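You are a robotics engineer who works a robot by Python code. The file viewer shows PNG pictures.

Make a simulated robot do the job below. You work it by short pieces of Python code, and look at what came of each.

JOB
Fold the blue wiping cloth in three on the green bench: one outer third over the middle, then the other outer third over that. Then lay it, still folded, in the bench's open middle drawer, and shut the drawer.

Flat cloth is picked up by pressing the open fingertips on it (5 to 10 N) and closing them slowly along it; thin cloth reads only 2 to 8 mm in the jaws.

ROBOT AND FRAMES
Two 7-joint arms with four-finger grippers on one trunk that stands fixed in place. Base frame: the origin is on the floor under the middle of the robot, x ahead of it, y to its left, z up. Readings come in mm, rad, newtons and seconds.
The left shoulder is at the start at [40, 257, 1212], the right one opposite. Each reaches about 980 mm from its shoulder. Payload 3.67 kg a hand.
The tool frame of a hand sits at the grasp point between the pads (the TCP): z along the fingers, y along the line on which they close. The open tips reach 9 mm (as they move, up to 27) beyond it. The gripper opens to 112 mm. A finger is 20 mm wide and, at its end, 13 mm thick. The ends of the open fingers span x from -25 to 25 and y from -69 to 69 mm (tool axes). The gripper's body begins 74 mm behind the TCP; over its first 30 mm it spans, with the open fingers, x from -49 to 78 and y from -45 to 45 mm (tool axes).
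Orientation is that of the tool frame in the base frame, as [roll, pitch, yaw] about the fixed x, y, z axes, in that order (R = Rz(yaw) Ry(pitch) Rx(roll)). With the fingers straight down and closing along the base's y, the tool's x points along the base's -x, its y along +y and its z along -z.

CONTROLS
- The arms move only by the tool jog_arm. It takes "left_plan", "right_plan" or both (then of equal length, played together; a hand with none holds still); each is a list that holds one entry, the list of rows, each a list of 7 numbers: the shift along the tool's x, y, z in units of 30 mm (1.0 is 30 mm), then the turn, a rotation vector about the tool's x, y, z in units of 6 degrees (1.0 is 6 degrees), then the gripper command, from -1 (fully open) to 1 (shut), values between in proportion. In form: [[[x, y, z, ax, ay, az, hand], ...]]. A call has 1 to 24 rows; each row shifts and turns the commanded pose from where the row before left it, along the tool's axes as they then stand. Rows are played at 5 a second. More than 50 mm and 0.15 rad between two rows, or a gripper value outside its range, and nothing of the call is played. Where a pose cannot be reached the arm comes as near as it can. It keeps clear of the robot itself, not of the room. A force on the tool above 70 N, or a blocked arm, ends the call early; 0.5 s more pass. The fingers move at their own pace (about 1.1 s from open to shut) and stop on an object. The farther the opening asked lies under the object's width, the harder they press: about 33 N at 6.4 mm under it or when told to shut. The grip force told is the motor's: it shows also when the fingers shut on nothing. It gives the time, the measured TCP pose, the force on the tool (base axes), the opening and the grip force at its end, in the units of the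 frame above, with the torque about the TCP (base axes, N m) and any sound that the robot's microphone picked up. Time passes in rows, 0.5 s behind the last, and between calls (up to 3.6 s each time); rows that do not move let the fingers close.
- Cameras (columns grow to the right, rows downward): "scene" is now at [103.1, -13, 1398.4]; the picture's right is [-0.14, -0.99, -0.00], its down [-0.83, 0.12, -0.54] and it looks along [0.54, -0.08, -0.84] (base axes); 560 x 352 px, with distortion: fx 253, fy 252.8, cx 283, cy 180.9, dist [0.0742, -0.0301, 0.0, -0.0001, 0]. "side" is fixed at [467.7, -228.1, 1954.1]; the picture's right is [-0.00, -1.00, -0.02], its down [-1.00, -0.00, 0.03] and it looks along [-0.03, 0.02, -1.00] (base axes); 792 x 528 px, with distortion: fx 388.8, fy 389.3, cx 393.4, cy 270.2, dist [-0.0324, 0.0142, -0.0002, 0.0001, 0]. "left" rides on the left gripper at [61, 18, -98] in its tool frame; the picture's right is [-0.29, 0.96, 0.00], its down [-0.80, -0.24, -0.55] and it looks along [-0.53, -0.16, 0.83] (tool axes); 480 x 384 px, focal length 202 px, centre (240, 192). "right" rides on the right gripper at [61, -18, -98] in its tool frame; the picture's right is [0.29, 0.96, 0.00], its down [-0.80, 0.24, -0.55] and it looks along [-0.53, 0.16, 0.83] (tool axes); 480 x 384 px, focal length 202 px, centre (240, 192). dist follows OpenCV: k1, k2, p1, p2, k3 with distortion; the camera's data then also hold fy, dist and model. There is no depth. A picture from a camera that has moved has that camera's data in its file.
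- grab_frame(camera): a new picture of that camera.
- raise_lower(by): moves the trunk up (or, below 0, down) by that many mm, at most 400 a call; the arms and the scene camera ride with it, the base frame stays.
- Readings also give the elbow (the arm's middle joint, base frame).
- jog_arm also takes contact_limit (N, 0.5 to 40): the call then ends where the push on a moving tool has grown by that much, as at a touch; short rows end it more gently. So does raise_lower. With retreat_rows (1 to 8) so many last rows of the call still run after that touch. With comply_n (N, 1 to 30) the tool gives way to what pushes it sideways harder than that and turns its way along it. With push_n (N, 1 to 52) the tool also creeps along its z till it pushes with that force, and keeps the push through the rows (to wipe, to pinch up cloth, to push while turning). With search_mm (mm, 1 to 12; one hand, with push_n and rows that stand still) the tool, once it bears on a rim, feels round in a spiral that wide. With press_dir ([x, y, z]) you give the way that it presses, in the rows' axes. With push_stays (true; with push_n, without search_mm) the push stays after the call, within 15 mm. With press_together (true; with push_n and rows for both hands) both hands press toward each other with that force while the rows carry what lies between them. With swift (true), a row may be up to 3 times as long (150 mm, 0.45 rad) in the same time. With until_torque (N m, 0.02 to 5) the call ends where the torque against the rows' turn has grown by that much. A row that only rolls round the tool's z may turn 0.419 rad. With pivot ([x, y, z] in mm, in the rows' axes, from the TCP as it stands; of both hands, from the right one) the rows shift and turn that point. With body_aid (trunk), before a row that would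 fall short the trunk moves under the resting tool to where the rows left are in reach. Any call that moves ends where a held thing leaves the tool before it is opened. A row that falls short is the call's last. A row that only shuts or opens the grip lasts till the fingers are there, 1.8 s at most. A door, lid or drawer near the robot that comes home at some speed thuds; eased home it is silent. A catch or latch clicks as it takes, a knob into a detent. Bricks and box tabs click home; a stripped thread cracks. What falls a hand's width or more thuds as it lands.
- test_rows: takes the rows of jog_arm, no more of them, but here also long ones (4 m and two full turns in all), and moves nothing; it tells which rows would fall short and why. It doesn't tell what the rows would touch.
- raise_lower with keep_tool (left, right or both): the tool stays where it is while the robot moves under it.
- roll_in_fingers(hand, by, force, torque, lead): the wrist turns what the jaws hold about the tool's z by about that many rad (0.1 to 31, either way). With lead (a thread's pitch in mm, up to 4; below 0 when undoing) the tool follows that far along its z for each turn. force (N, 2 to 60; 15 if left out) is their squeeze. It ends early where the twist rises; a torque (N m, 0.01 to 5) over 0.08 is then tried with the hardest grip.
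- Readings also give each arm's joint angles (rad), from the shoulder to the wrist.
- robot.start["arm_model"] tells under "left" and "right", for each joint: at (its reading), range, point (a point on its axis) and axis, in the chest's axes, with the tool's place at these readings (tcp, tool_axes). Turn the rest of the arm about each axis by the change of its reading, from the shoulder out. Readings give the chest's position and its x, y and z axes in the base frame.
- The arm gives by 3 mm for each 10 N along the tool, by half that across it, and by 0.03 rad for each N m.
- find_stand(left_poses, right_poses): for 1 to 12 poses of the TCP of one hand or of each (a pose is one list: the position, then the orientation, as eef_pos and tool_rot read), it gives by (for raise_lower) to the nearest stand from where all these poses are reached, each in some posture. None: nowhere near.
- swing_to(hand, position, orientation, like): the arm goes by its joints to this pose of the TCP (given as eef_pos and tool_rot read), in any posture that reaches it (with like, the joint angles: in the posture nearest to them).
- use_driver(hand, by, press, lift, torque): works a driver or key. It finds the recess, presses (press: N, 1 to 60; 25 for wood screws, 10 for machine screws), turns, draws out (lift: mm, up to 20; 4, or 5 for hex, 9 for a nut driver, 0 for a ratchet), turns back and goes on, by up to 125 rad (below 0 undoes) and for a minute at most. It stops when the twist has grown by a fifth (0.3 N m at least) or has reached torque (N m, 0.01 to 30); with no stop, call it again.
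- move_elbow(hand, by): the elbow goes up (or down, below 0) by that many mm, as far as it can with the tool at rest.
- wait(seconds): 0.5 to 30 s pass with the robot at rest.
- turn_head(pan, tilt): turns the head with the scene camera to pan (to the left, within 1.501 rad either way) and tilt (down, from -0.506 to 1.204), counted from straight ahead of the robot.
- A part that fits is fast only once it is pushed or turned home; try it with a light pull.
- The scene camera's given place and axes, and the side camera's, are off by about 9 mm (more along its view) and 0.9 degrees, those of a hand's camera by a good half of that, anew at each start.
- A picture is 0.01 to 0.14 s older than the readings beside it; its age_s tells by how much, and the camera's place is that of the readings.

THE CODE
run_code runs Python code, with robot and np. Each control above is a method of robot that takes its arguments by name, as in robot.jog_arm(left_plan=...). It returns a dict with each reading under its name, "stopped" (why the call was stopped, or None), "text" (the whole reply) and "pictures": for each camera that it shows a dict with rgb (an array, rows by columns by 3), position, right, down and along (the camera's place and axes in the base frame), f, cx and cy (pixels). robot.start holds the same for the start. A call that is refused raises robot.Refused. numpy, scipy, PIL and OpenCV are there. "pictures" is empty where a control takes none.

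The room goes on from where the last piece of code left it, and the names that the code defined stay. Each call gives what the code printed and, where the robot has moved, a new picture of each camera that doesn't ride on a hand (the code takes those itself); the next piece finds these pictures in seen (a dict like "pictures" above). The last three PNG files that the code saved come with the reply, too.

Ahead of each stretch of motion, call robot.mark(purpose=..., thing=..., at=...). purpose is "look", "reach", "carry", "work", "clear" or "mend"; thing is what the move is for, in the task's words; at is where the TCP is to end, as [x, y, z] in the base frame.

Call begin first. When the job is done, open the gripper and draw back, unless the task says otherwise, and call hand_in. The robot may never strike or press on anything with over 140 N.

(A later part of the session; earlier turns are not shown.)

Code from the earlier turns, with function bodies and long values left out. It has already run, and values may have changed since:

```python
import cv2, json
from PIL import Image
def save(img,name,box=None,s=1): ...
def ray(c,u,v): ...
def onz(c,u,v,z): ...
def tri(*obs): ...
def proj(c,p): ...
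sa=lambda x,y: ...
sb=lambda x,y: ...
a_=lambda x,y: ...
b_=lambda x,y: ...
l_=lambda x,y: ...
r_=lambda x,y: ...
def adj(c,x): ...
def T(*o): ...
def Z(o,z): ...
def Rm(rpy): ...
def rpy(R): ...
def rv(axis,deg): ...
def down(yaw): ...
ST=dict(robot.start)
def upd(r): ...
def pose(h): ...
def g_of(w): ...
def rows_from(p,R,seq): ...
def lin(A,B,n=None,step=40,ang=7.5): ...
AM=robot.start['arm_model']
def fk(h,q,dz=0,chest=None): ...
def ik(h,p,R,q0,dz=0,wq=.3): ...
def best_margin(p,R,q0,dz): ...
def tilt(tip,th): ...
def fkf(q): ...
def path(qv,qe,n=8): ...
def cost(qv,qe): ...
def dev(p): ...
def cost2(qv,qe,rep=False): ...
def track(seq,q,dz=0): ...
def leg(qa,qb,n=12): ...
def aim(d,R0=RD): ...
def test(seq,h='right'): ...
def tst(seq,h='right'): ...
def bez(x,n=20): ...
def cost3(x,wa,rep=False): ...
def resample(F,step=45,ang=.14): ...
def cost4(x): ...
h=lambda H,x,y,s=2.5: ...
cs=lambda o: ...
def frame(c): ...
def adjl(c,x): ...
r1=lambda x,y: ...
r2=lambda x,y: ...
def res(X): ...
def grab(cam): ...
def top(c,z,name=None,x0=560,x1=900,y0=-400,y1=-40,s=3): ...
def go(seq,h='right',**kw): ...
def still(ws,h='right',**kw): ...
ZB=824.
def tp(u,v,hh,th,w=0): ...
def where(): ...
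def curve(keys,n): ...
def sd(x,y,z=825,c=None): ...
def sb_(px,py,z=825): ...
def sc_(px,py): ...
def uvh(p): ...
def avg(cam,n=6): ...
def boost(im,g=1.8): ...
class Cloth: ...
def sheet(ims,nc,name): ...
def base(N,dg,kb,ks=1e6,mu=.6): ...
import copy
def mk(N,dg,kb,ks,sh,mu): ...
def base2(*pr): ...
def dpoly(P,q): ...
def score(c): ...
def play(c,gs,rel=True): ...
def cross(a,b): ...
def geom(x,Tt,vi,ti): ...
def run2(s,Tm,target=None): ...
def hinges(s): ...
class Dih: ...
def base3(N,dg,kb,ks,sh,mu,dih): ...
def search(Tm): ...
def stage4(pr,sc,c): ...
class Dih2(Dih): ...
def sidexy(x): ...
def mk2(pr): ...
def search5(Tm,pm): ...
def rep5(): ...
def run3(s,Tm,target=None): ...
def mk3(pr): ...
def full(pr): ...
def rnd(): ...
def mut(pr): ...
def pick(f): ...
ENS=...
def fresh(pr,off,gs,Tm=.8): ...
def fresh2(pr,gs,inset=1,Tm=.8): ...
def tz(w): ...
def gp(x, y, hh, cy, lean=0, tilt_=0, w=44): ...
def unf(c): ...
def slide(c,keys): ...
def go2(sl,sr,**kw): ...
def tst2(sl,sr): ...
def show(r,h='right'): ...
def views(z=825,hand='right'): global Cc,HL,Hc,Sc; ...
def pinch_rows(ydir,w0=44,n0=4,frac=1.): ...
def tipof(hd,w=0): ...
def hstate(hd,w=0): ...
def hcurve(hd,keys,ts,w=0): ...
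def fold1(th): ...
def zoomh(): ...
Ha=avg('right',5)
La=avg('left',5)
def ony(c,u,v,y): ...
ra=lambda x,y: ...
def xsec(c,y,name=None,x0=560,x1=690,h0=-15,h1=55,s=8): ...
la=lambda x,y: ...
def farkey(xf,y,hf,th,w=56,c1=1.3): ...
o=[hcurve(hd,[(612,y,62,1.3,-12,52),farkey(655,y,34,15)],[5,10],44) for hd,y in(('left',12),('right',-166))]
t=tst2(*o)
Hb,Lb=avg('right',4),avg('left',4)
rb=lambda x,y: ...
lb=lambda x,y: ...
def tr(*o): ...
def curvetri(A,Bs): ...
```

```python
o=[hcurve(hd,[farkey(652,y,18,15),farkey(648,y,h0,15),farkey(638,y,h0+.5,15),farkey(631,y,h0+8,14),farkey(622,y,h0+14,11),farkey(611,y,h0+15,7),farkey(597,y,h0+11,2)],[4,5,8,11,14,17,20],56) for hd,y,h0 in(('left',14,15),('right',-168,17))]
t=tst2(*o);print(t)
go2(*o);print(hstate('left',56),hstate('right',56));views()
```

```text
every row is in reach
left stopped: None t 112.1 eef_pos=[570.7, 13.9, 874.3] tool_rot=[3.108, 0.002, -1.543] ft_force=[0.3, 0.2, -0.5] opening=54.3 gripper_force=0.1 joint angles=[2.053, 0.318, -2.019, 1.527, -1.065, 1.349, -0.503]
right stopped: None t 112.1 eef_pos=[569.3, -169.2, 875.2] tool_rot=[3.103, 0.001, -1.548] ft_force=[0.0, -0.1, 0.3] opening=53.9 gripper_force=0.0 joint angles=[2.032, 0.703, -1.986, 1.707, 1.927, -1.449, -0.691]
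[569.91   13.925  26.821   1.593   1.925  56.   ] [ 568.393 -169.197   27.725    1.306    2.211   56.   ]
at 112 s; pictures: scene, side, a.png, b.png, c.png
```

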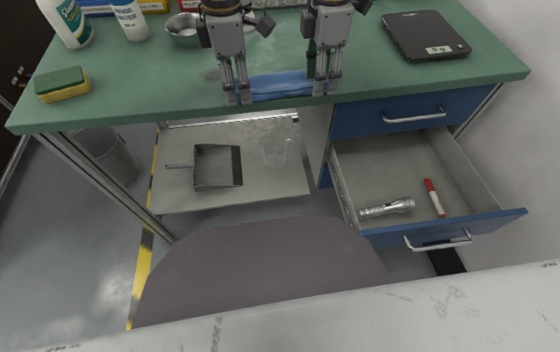

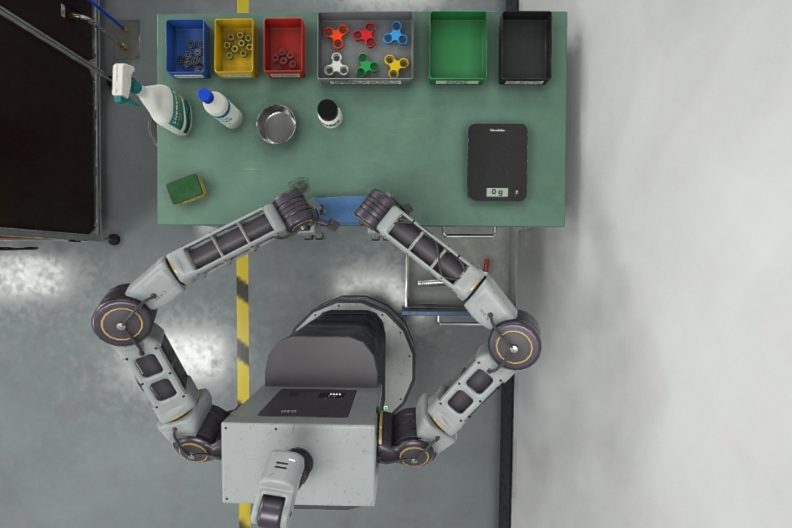

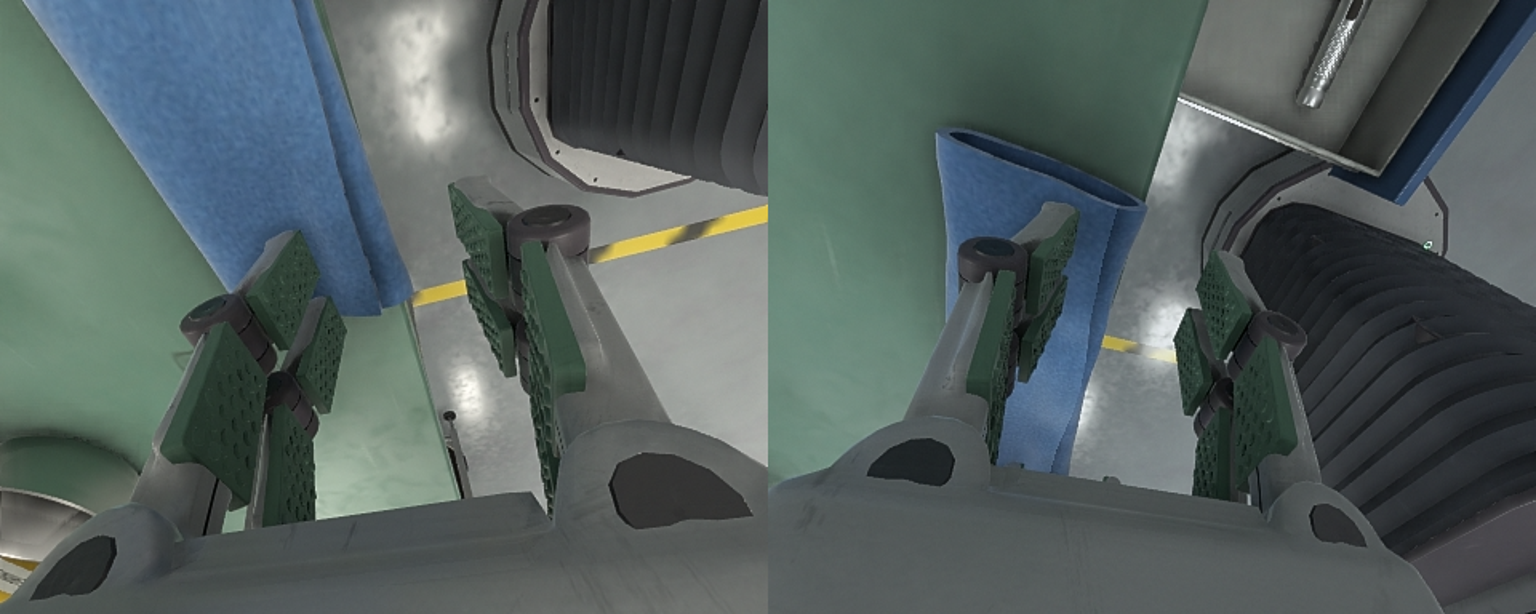

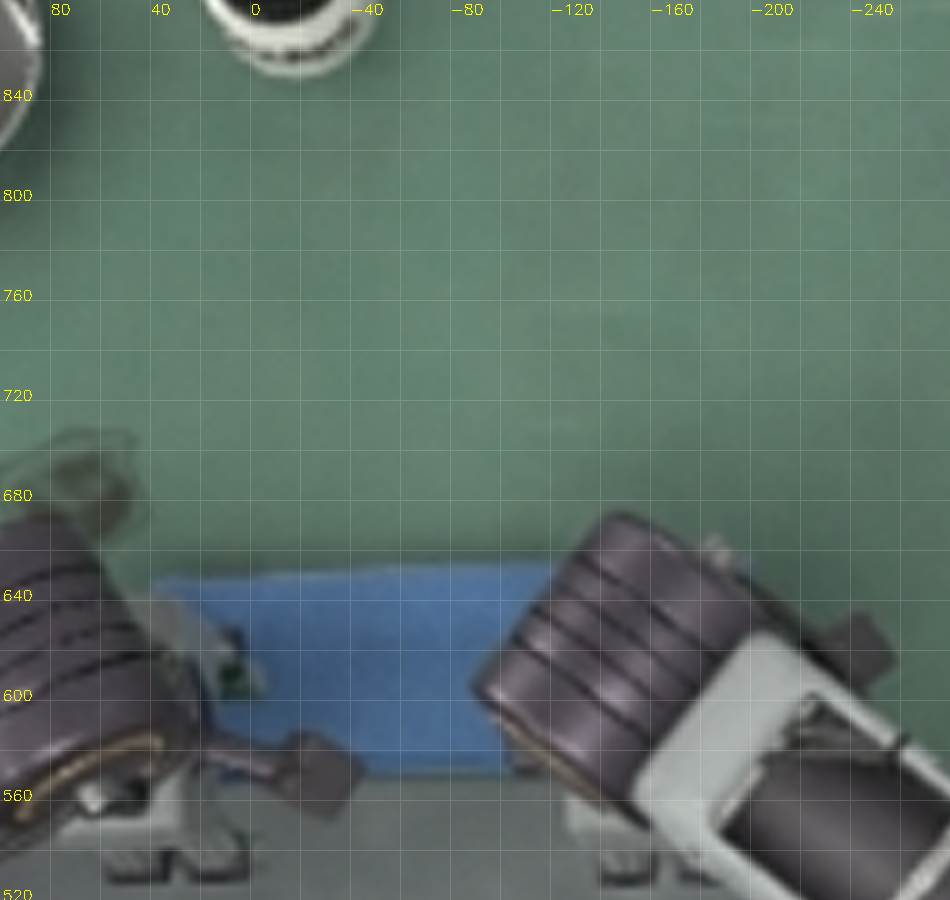

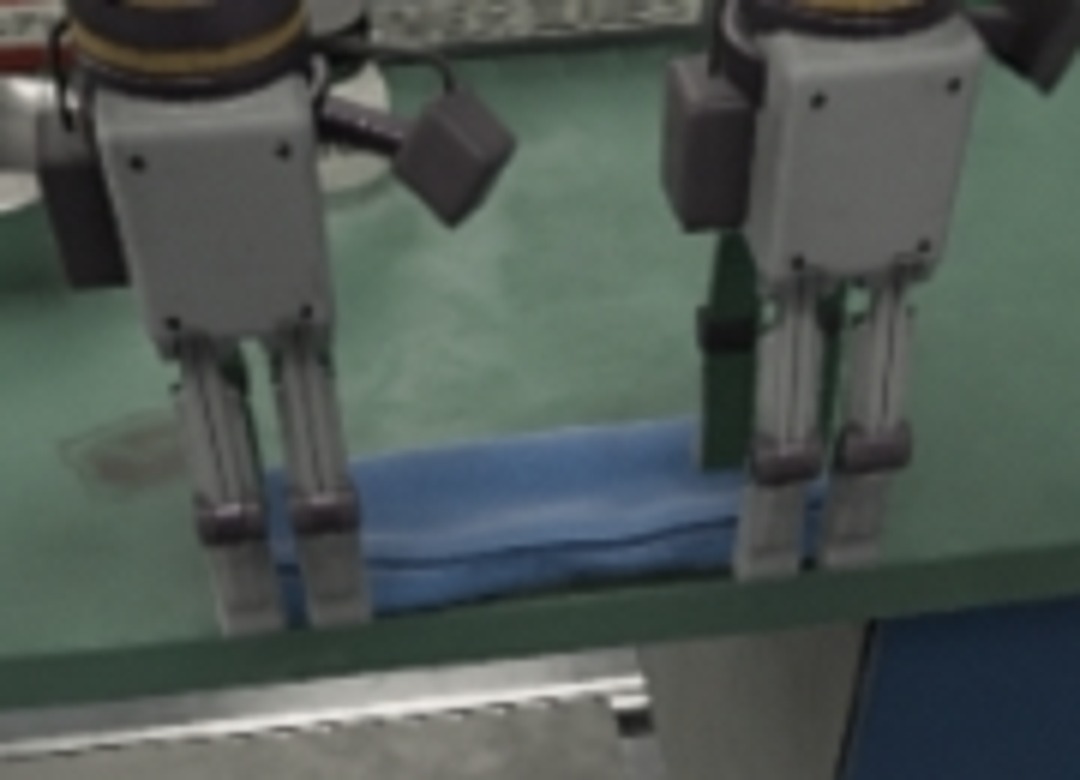

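```python
import inspect, time
views()
```

```text
at 112 s; pictures: a.png, b.png, c.png
```

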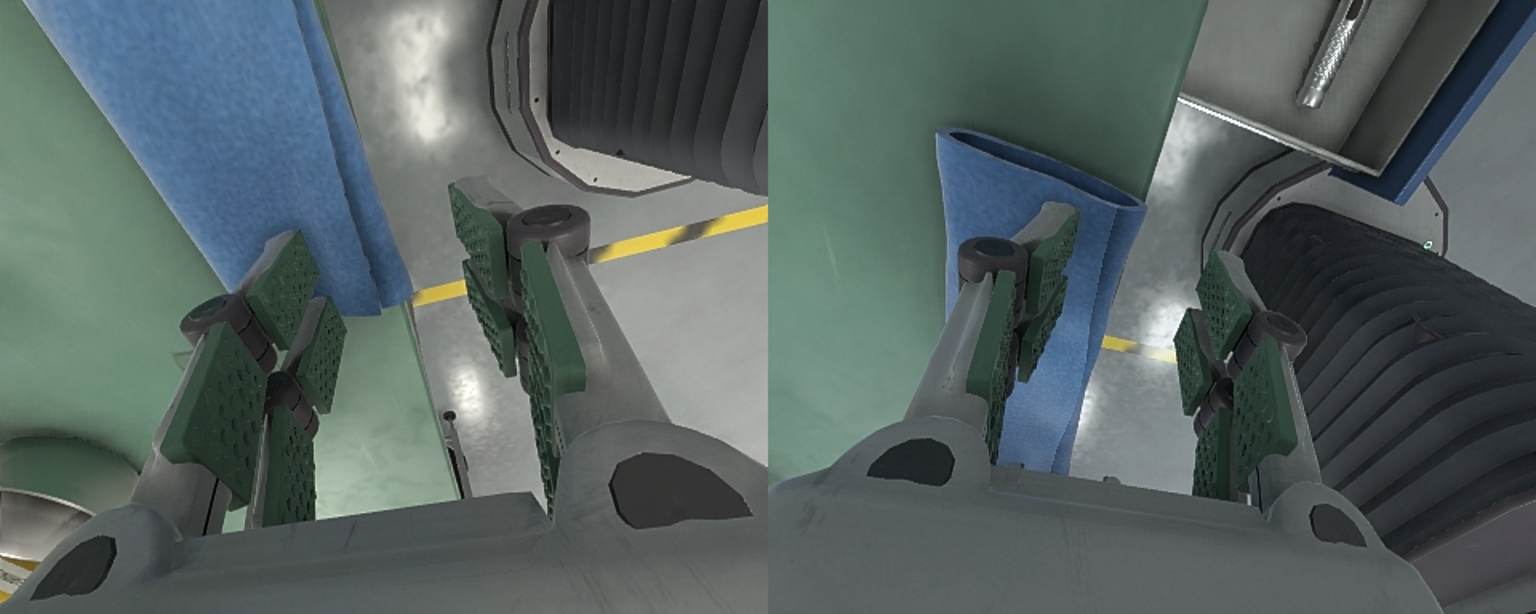

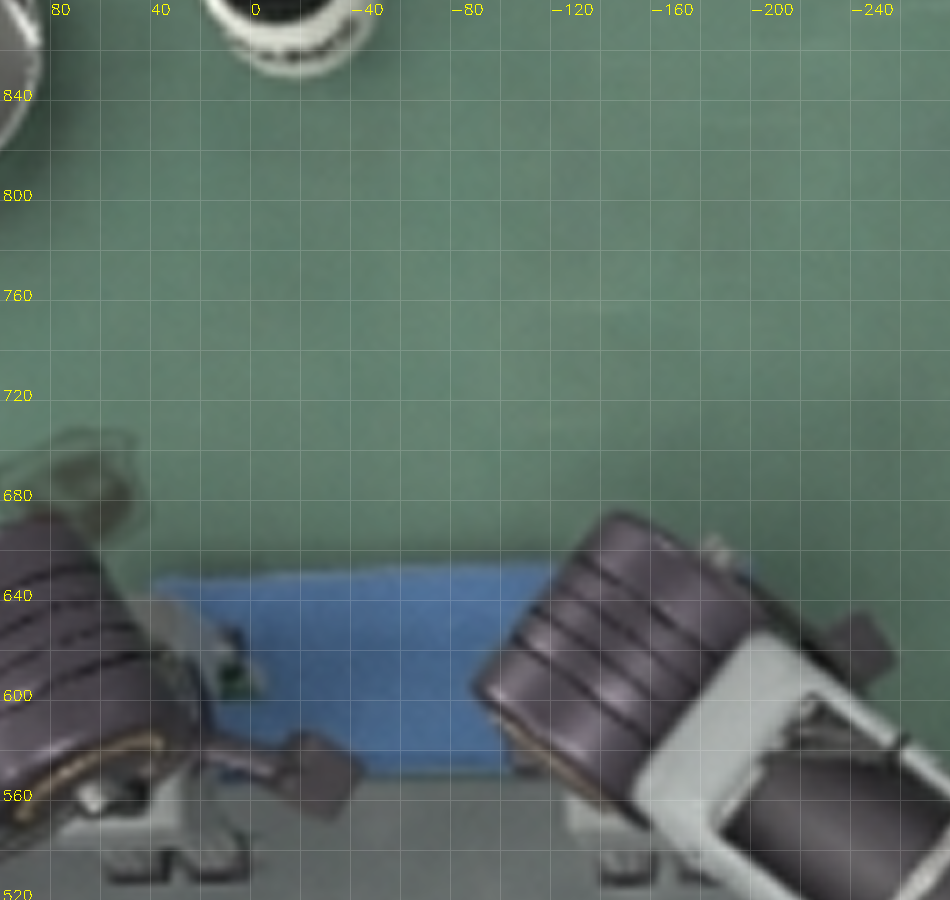

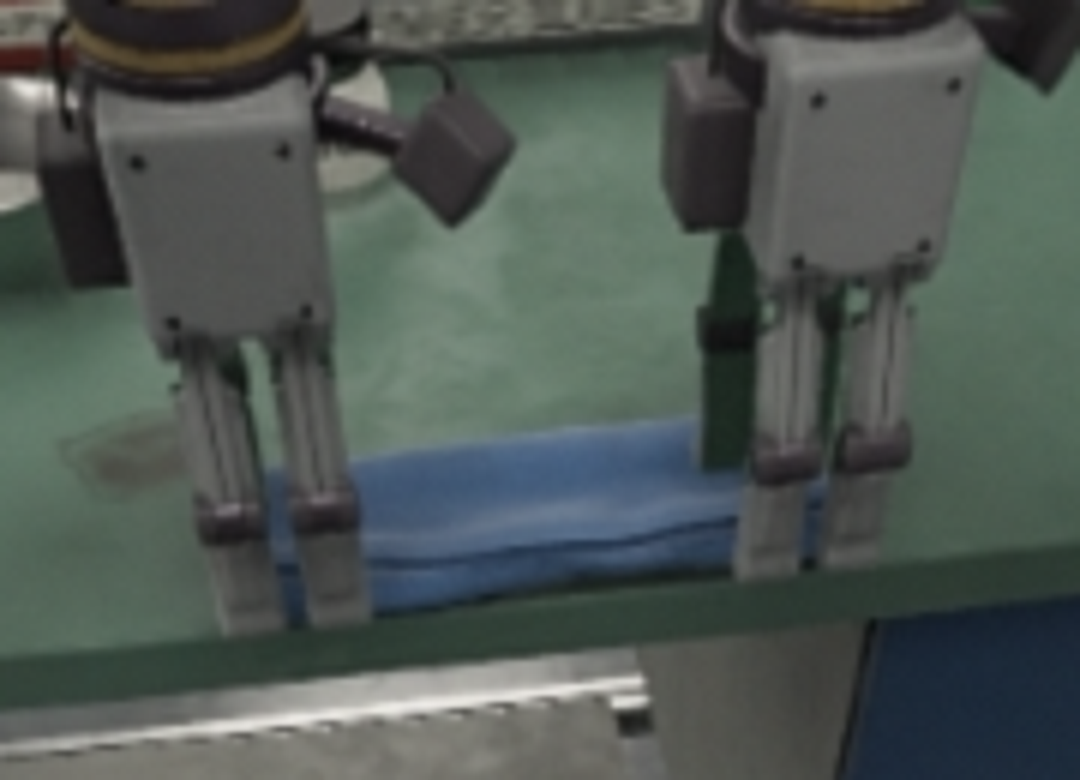

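```python
print({k:(np.round(v,2).tolist() if isinstance(v,(list,np.ndarray,float)) else None) for k,v in ST.items() if k not in('text','pictures','arm_model')})
print(np.round(AM['right']['range'],2).tolist())
qk=[k for k in ST if 'joint' in k and 'right' in k];print(qk)
q=np.array(ST[qk[0]])
keys=[('straddle',gp(610,-80,0,1.5,0,0,108)),('pushed',gp(580,-80,0,1.5,0,0,108)),('grip',gp(571,-80,4,0,0,-60,0)),('lift',gp(530,-150,40,0,0,-60,0)),('over',gp(460,-390,-40,0,0,-50,0)),('low',gp(480,-390,-220,0,0,-40,0)),('lay',gp(495,-390,-305,0,0,-35,0)),('up',gp(420,-410,-170,0,0,-25,40)),('overh',gp(260,-438,-170,0,0,-20,40)),('handle',gp(255,-438,-255,0,0,-25,30)),('home',gp(555,-438,-255,0,0,-40,30))]
for dz in (0,100,180):
    print('dz',dz);qq=q.copy();P=(*pose('right'),54)
    qq,e=ik('right',P[0],P[1],qq,dz)
    for n,K in keys:
        for s in lin(P,K):
            qq,e=ik('right',s[0],s[1],qq,dz)
        P=K;pts=fk('right',qq,dz)[2]
        print(n,np.round(qq,2),round(e,1),'elbow',np.round(pts[3]),'wrist',np.round(pts[5]))
save(Sc['rgb'],'a.png',None,1.8);save(Cc['rgb'],'b.png',None,2.4)
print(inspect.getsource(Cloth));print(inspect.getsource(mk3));print(ENS);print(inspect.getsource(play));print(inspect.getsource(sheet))
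```

```text
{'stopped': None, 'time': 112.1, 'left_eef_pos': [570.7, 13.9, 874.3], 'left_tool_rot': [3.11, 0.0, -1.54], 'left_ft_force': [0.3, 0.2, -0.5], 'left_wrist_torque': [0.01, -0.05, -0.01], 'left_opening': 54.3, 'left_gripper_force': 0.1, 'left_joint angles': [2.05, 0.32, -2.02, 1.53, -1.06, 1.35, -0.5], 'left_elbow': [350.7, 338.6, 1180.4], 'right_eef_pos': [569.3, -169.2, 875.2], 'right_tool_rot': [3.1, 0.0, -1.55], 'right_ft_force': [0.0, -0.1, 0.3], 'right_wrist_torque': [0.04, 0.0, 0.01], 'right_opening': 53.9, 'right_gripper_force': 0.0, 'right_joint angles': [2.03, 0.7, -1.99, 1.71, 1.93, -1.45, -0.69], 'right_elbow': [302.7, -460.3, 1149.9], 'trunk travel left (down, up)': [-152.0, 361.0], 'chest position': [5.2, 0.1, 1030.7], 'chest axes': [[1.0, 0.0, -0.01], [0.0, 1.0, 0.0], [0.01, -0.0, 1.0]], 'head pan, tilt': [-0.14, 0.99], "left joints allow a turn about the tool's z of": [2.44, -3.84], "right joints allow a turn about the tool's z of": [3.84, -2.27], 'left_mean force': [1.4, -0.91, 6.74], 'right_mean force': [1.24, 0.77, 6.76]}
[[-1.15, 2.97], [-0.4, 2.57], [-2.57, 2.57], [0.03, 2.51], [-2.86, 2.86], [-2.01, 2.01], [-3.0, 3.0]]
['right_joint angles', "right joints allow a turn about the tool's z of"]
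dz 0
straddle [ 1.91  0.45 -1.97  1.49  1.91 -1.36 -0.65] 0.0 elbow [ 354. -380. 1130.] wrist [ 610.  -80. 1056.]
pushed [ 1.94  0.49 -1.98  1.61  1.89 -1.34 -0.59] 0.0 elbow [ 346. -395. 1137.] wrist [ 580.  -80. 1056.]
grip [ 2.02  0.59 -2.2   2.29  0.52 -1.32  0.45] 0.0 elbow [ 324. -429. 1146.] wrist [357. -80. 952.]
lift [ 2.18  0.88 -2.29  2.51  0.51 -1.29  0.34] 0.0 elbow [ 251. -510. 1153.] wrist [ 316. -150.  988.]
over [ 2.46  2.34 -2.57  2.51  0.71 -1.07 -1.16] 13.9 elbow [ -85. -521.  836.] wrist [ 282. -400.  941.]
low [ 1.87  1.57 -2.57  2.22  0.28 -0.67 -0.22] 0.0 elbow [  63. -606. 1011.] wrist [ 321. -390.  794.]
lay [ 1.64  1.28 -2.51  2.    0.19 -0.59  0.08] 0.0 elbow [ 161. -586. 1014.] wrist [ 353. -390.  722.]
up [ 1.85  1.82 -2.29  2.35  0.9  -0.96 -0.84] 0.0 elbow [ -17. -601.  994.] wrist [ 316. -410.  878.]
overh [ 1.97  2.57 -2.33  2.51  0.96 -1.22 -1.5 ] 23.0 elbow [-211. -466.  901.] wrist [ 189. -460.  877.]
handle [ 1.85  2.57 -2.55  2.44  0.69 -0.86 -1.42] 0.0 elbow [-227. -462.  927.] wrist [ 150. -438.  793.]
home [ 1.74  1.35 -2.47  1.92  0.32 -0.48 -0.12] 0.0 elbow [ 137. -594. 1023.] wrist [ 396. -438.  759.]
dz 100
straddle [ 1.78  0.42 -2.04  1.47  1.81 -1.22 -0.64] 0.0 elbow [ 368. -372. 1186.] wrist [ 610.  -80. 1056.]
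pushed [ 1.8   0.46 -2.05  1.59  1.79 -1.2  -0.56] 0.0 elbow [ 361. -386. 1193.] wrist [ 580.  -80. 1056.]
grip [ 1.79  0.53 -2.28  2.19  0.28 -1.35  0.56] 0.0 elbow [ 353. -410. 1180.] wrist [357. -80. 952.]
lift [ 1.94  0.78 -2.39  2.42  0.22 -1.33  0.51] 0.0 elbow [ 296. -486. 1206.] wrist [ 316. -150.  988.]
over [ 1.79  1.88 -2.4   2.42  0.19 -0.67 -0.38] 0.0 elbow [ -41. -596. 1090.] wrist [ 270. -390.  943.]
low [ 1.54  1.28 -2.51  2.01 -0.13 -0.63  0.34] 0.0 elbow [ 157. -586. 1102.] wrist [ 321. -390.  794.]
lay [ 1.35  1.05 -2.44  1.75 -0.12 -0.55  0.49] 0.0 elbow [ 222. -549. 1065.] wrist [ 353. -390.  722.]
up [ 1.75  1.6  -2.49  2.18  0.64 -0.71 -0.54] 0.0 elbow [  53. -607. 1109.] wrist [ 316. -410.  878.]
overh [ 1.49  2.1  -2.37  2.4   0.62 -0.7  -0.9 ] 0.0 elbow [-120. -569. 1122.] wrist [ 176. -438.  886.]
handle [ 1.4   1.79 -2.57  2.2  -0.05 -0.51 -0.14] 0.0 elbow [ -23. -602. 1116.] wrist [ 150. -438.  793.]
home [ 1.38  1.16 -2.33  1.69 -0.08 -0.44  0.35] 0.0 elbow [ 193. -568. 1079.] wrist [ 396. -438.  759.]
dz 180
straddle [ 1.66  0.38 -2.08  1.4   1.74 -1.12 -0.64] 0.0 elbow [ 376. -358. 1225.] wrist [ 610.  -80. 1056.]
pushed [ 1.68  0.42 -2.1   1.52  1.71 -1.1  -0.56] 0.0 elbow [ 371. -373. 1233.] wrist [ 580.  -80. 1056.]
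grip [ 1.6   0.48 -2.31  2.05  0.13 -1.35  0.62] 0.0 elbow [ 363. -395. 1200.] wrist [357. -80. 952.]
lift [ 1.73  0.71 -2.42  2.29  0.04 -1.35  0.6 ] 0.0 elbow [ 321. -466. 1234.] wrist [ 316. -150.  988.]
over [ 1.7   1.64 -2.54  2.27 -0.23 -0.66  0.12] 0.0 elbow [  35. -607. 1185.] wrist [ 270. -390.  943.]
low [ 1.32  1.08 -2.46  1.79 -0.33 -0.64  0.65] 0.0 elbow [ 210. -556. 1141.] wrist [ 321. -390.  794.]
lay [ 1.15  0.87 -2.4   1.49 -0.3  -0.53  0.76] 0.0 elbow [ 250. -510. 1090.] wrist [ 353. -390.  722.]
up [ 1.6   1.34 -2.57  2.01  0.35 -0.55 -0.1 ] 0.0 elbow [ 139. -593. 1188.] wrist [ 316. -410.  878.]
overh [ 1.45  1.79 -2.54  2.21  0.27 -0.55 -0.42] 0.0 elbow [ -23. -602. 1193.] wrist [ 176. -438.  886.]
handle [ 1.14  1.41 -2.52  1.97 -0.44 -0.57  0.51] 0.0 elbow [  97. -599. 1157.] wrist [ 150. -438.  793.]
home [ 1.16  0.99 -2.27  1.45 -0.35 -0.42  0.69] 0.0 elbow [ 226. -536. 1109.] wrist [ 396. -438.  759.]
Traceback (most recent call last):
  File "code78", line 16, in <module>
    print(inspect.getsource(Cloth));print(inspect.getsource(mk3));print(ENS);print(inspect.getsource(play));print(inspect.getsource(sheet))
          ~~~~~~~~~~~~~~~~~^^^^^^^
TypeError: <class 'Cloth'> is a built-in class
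at 112 s; pictures: a.png, b.png
```

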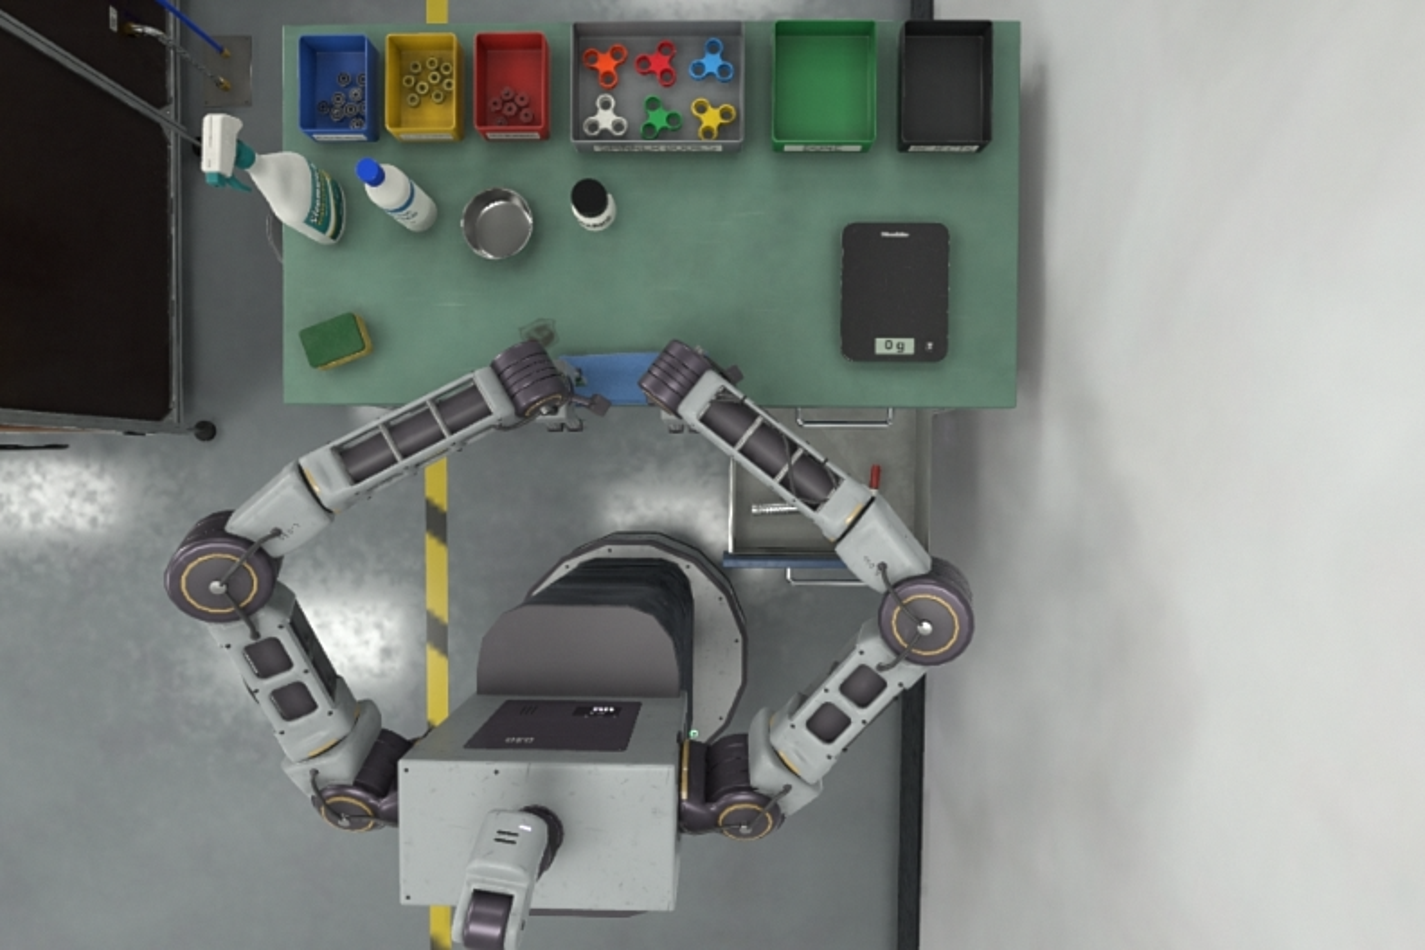

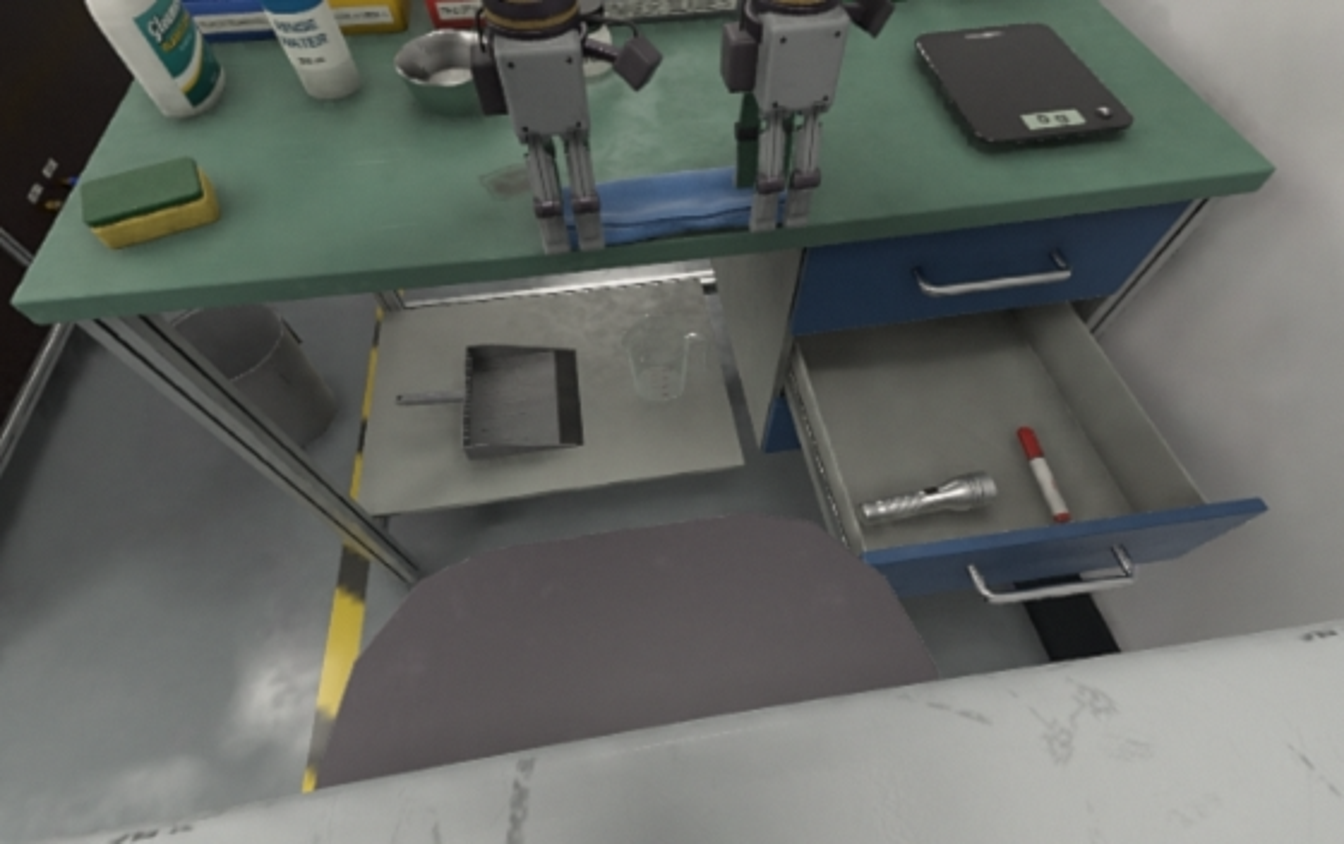

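```python
src=inspect.getsource(run3).replace('def run3','def run4').replace("dz=np.maximum(0,-x[:,2]/dt-v[:,2]);v[:,2]+=dz","dz=np.maximum(0,-x[:,2]/dt-v[:,2])*((x[:,0]>s.edge)&(x[:,2]>-3));v[:,2]+=dz")
src=src.replace("        f[:,2]-=9810;","""        if s.edge>-500:
            A=x[s.E[:,0]];B=x[s.E[:,1]];m_=np.nonzero((A[:,0]>s.edge)!=(B[:,0]>s.edge))[0]
            if len(m_):
                ia,ib=s.E[m_,0],s.E[m_,1];e_=(x[ib]-x[ia])*[1,0,1];L_=np.linalg.norm(e_,axis=1);e_/=L_[:,None];r_=(np.array([s.edge,0,0])-x[ia])*[1,0,1]
                t_=np.clip((r_*e_).sum(1)/L_,0,1)[:,None];n_=np.stack([-e_[:,2],0*L_,e_[:,0]],1)*np.sign(e_[:,:1]);pen=(r_*n_).sum(1)
                vr_=v[ia]*(1-t_)+v[ib]*t_;vn_=(vr_*n_).sum(1);fn_=np.maximum(0,pen-dt*vn_)*kc*(pen<4);vt_=vr_-vn_[:,None]*n_
                F_=fn_[:,None]*n_-vt_*np.minimum(.3/dt,s.mu*fn_/(np.linalg.norm(vt_,axis=1)+1e-9))[:,None]
                np.add.at(f,ia,F_*(1-t_));np.add.at(f,ib,F_*t_)
        f[:,2]-=9810;""")
exec(src);Cloth.run=run4;Cloth.edge=-1000
def folded(pr):
    c=mk3(dict(pr,N=12));c.pin=np.array([],int);N=12;a=c.a;TH=c.TH
    prof=[(4*a-3,TH),(3*a-3,TH),(2*a-3,TH),(a-3,TH+1),(-2,0),(a-2,0),(2*a-2,0),(3*a-2,0),(4*a-2,0),(4*a-8,a-1),(3*a-6,2*TH+4),(2*a-6,2*TH+1),(a-6,2*TH+1)]
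    prof=np.array(prof,float);prof[:4,0]-=6;prof[3,1]=12;prof[2,1]=8;prof[-1,1]=18;prof[-2,1]=14
    for i in range(N+1):
        for j in range(N+1): c.x[c.idx[i,j]]=[prof[i,0],(6-j)*a,prof[i,1]]
    c.v*=0
    if hasattr(c,'ok'): del c.ok
    c.run(1.);return c
def dr(c,label='',az=0,el=90,cen=None,sz=260):
    x=c.x-(c.x.mean(0) if cen is None else cen);e=np.array([-np.cos(np.radians(el))*np.cos(np.radians(az)),-np.cos(np.radians(el))*np.sin(np.radians(az)),np.sin(np.radians(el))])
    r=np.array([np.sin(np.radians(az)),-np.cos(np.radians(az)),0]);u=np.cross(e,r);P=np.stack([x@r,-x@u],1)+[sz/2,80]
    im=np.full((160,sz,3),(95,125,105),'u1')
    for t in c.T[np.argsort((x@e)[c.T].mean(1))]:
        nn=-np.cross(x[t[1]]-x[t[0]],x[t[2]]-x[t[0]]);nn/=np.linalg.norm(nn);k=int(t.mean()/13/4.17);col=np.array([(230,160,80),(80,130,220),(220,90,160)][min(k,2)])*(.5+.5*abs(nn@e))
        cv2.fillConvexPoly(im,P[t].round().astype('i4'),col.tolist());cv2.polylines(im,[P[t].round().astype('i4')],True,(col*.7).tolist())
    cv2.putText(im,label,(3,14),0,.45,(255,255,255),1);return im
ims=[];t0=time.time();FO=[]
for pr in [ENS[1],ENS[2],ENS[6],dict(ENS[2],kb=5e5,ks=4e5,mu=.35)]:
    c=folded(pr);FO.append(copy.deepcopy(c));ims.append(dr(c,'folded',70,15))
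    c.edge=c.x[:,0].min()+25;x0=c.x[:,0].max();c.run(1.2);ims.append(dr(c,f'over slip{c.x[:,0].max()-x0:.0f} drop{c.x[:,2].min():.0f}',70,15))
    c=copy.deepcopy(FO[-1]);xm=c.x[:,0].min()
    c.pin=np.nonzero((c.x[:,0]<xm+26)&(abs(c.x[:,1])<26))[0];Tg=c.x[c.pin].copy();row=c.pin//13
    Tg[:,2]=np.where(row>8,2*c.TH,np.where(row<4,c.TH,0));c.run(.3,Tg)
    c.g=np.array([xm+26,0,0,0,0,0.]);c.loc=c.x[c.pin]-c.g[:3]
    c.move([xm+26,0,10,0,30],.4);c.move([xm,0,160,0,35],1.5);c.run(.8);ims+=[dr(c,'held front',180,10),dr(c,'held side',80,10)]
    c.move([xm,0,60,0,50],1.);c.move([xm-30,0,10,0,50],1.);c.run(.3);c.pin=np.array([],int);c.run(1.);ims+=[dr(c,'laid',0,90),dr(c,'laid',70,15)]
    print(time.time()-t0)
sheet(ims,6,'a.png')
```

```text
2.6906180381774902
5.5625879764556885
8.115913152694702
11.71653437614441
at 112 s; pictures: a.png
```

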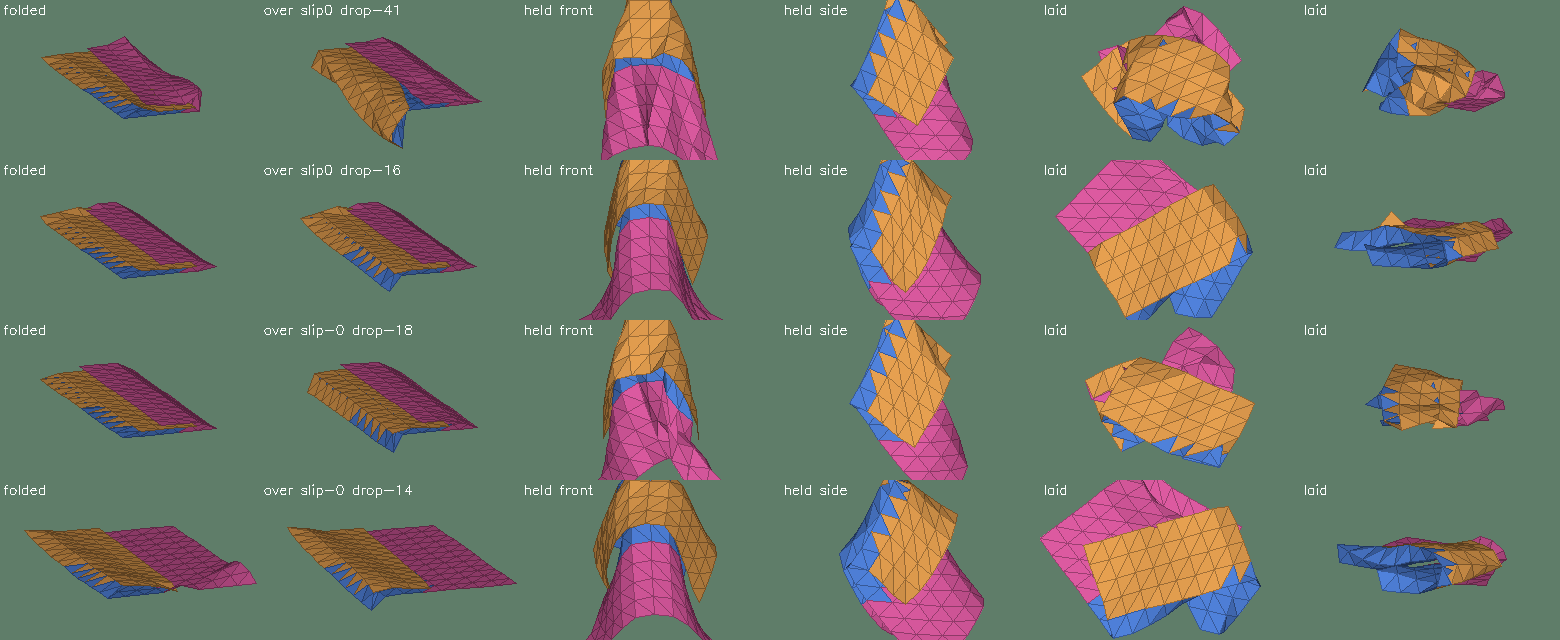

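```python
H8=avg('right',8);L8=avg('left',8)
save(H8['rgb'],'a.png',(90,60,260,190),7)
def ori(az,tilt_,roll=0):
    # fingers lean from the vertical by tilt_ and point toward azimuth az; jaws close in that vertical plane
    return rv([0,0,1],az)@rv([0,1,0],-tilt_)@down(90+roll)
for tip,az,tl in [((490,-330,520),-45,45),((490,-300,520),-20,50),((490,-290,520),0,50),((490,-320,550),-45,55),((490,-300,580),-40,60),((490,-300,610),-45,70),((490,-300,560),-30,55),((520,-320,530),-40,50)]:
    R=ori(az,tl);p=np.array(tip)-26*R[:,2]
    try: r=robot.find_stand(left_poses=[[*map(float,p),*map(float,rpy(R))]]);print(tip,az,tl,r['text'][:300])
    except robot.Refused as e: print('REF',e)
```

```text
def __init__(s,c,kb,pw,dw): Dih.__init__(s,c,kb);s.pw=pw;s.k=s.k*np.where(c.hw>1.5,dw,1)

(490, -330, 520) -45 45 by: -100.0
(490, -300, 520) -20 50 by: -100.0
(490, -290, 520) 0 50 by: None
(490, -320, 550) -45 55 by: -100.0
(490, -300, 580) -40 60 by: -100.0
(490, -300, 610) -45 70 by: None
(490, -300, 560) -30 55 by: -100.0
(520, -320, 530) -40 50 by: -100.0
at 112 s; pictures: scene, side, a.png
```

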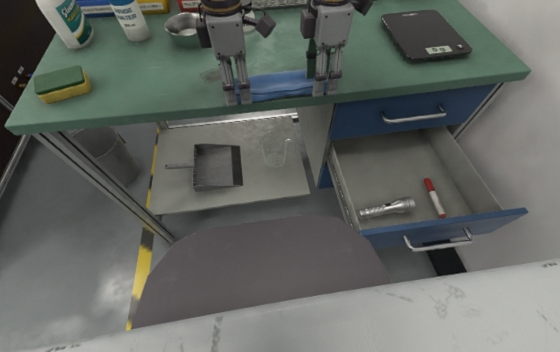

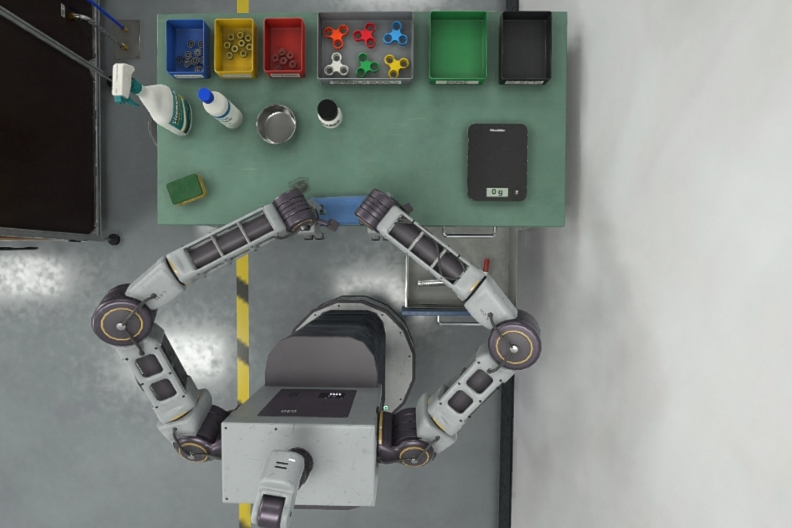

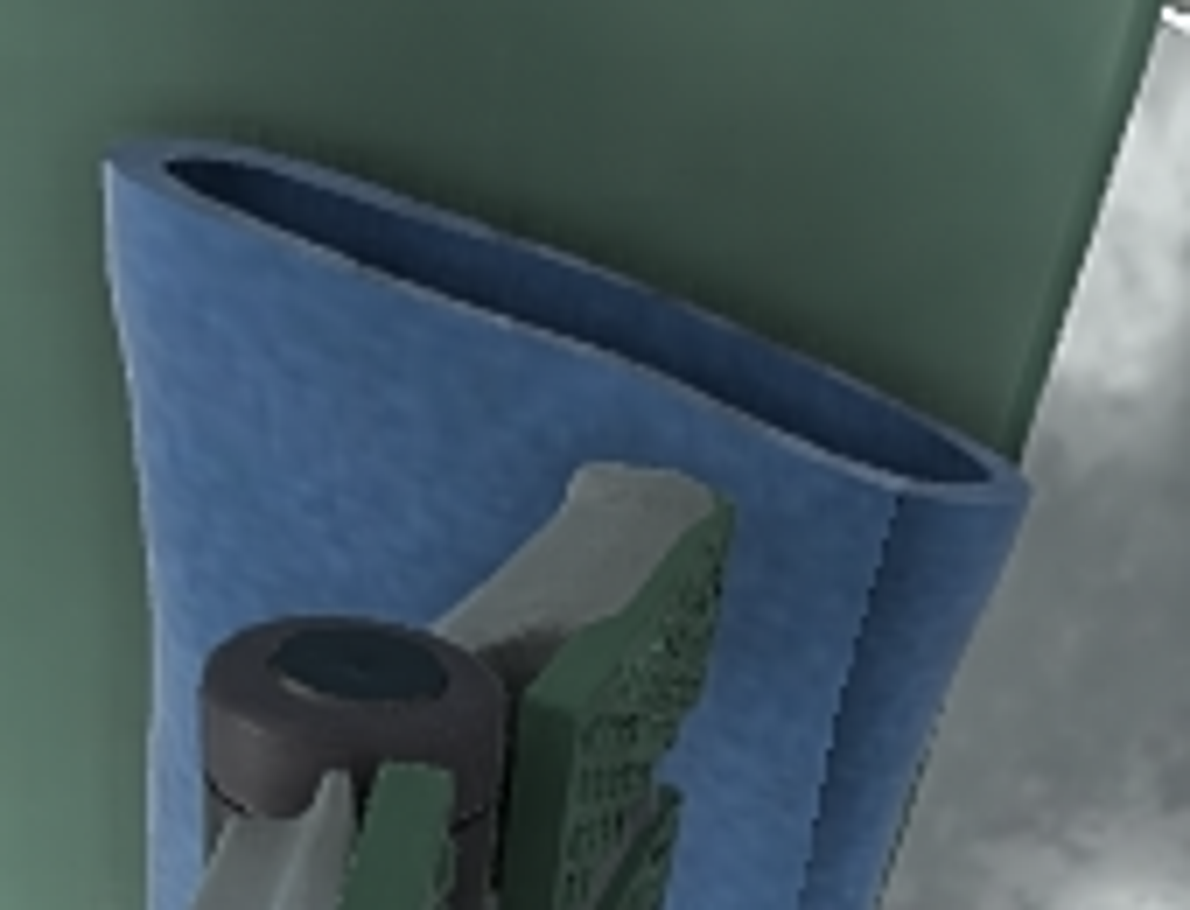

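```python
def folded(pr):
    c=mk3(dict(pr,N=12));c.pin=np.array([],int);N=12;a=c.a;TH=c.TH
    P=np.zeros((13,2));P[4:9,0]=np.arange(5)*a
    for i,z in zip((3,2,1,0),(6,7,6,4)): P[i]=[P[i+1,0]+np.sqrt(a*a-(z-P[i+1,1])**2),z]
    P[8]=[P[7,0]+a,0];P[4]=[0.5,4];P[3]=[15,17];P[2]=[35,18];P[1]=[54,12];P[0]=[72,4]
    P[9]=[70,17];P[10]=[50.5,21];P[11]=[30.5,22];P[12]=[10.5,21]
    for i in range(N+1):
        for j in range(N+1): c.x[c.idx[i,j]]=[P[i,0],(6-j)*a,P[i,1]]
    c.v*=0
    if hasattr(c,'ok'): del c.ok
    c.pin=c.idx[12];Tg=c.x[c.pin].copy();Tg[:,2]=13;Tg[:,0]=7;c.run(.6,Tg);c.pin=np.array([],int)
    c.run(1.);return c
PR=[dict(ENS[2],pw=-1,TH=3,muc=.6),dict(ENS[6],pw=-1,TH=3,muc=.6),dict(ENS[2],pw=-.9,TH=3,muc=.6,kb=1.3e5,sh=.3),dict(ENS[2],kb=4e5,ks=5e5,sh=.3,mu=.4,pw=-1,TH=2.5,muc=.6)]
FO=[folded(p) for p in PR]
def clamp(c,mask):
    c.pin=np.nonzero(mask)[0];Tg=c.x[c.pin].copy();row=c.pin//13
    Tg[:,2]=np.where(row>8,2*c.TH,np.where(row<4,c.TH,0));c.run(.3,Tg)
def rel(c): c.run(.3);c.pin=np.array([],int);c.run(1.)
S1=[];S2=[];S3=[]
for c0 in FO:
    xm=c0.x[:,0].min();print(np.round(c0.x[c0.idx[:,6]][:,[0,2]]).tolist())
    c=copy.deepcopy(c0);S1.append(dr(c,'folded',70,15))
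    clamp(c,(c.x[:,0]<xm+26)&(abs(c.x[:,1])<26));c.g=np.array([xm+26,0,0,0,0,0.]);c.loc=c.x[c.pin]-c.g[:3]
    c.move([xm+26,0,10,0,30],.4);c.move([xm,0,160,0,60],1.5);c.run(.8);S1+=[dr(c,'mid held front',180,10),dr(c,'held side',80,10)]
    c.move([xm,0,60,0,60],1.);c.move([xm-30,0,10,0,50],1.);rel(c);S1+=[dr(c,'laid',0,90),dr(c,'laid',70,15)]
    c=copy.deepcopy(c0);clamp(c,(abs(c.x[:,0]-xm-40)<28)&(c.x[:,1]<-95));c.g=np.array([xm+40,-100,0,0,0,0.]);c.loc=c.x[c.pin]-c.g[:3]
    c.move([xm+40,-90,30,-50],.6);c.move([xm+40,20,260,-70],2);c.run(1.5);S2+=[dr(c,'end held',-90,10,c.x.mean(0)-[0,0,50]),dr(c,'held side',0,10,c.x.mean(0)-[0,0,50])]
    c.move([xm+40,20,205,-70],.6);c.move([xm+40,-60,130,-70],1.);S2+=[dr(c,'mid',0,10)];c.move([xm+40,-180,15,-60],1.5);rel(c);S2+=[dr(c,'laid',0,90),dr(c,'laid',70,15)]
    c=copy.deepcopy(c0);clamp(c,(c.x[:,0]<xm+26)&(abs(abs(c.x[:,1])-90)<26));c.g=np.array([xm+26,0,0,0,0,0.]);c.loc=c.x[c.pin]-c.g[:3]
    c.move([xm+26,0,10,0,30],.4);c.move([xm,0,160,0,60],1.5);c.run(.8);S3+=[dr(c,'two held front',180,10),dr(c,'held side',80,10)]
    c.move([xm,0,60,0,60],1.);c.move([xm-20,0,35,0,60],1.);S3+=[dr(c,'mid',80,10)];rel(c);S3+=[dr(c,'laid',0,90),dr(c,'laid',70,15)]
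sheet(S1,5,'a.png');sheet(S2,5,'b.png');sheet(S3,5,'c.png')
```

```text
[[73.0, 2.0], [59.0, 3.0], [39.0, 3.0], [19.0, 3.0], [-1.0, -0.0], [20.0, 0.0], [40.0, 0.0], [60.0, 0.0], [80.0, 0.0], [63.0, 10.0], [43.0, 7.0], [24.0, 6.0], [4.0, 4.0]]
[[79.0, 2.0], [59.0, 3.0], [39.0, 3.0], [19.0, 3.0], [-1.0, 0.0], [20.0, 0.0], [40.0, 0.0], [60.0, 0.0], [80.0, 0.0], [61.0, 6.0], [41.0, 6.0], [21.0, 6.0], [1.0, 3.0]]
[[80.0, 3.0], [60.0, 3.0], [40.0, 3.0], [20.0, 3.0], [-0.0, -0.0], [20.0, 0.0], [40.0, 0.0], [60.0, 0.0], [80.0, 0.0], [100.0, 0.0], [81.0, 6.0], [61.0, 6.0], [41.0, 6.0]]
[[80.0, 2.0], [60.0, 2.0], [40.0, 2.0], [20.0, 2.0], [-0.0, 0.0], [20.0, 0.0], [40.0, 0.0], [60.0, 0.0], [80.0, 0.0], [100.0, -0.0], [80.0, 5.0], [60.0, 5.0], [40.0, 5.0]]
at 112 s; pictures: a.png, b.png, c.png
```

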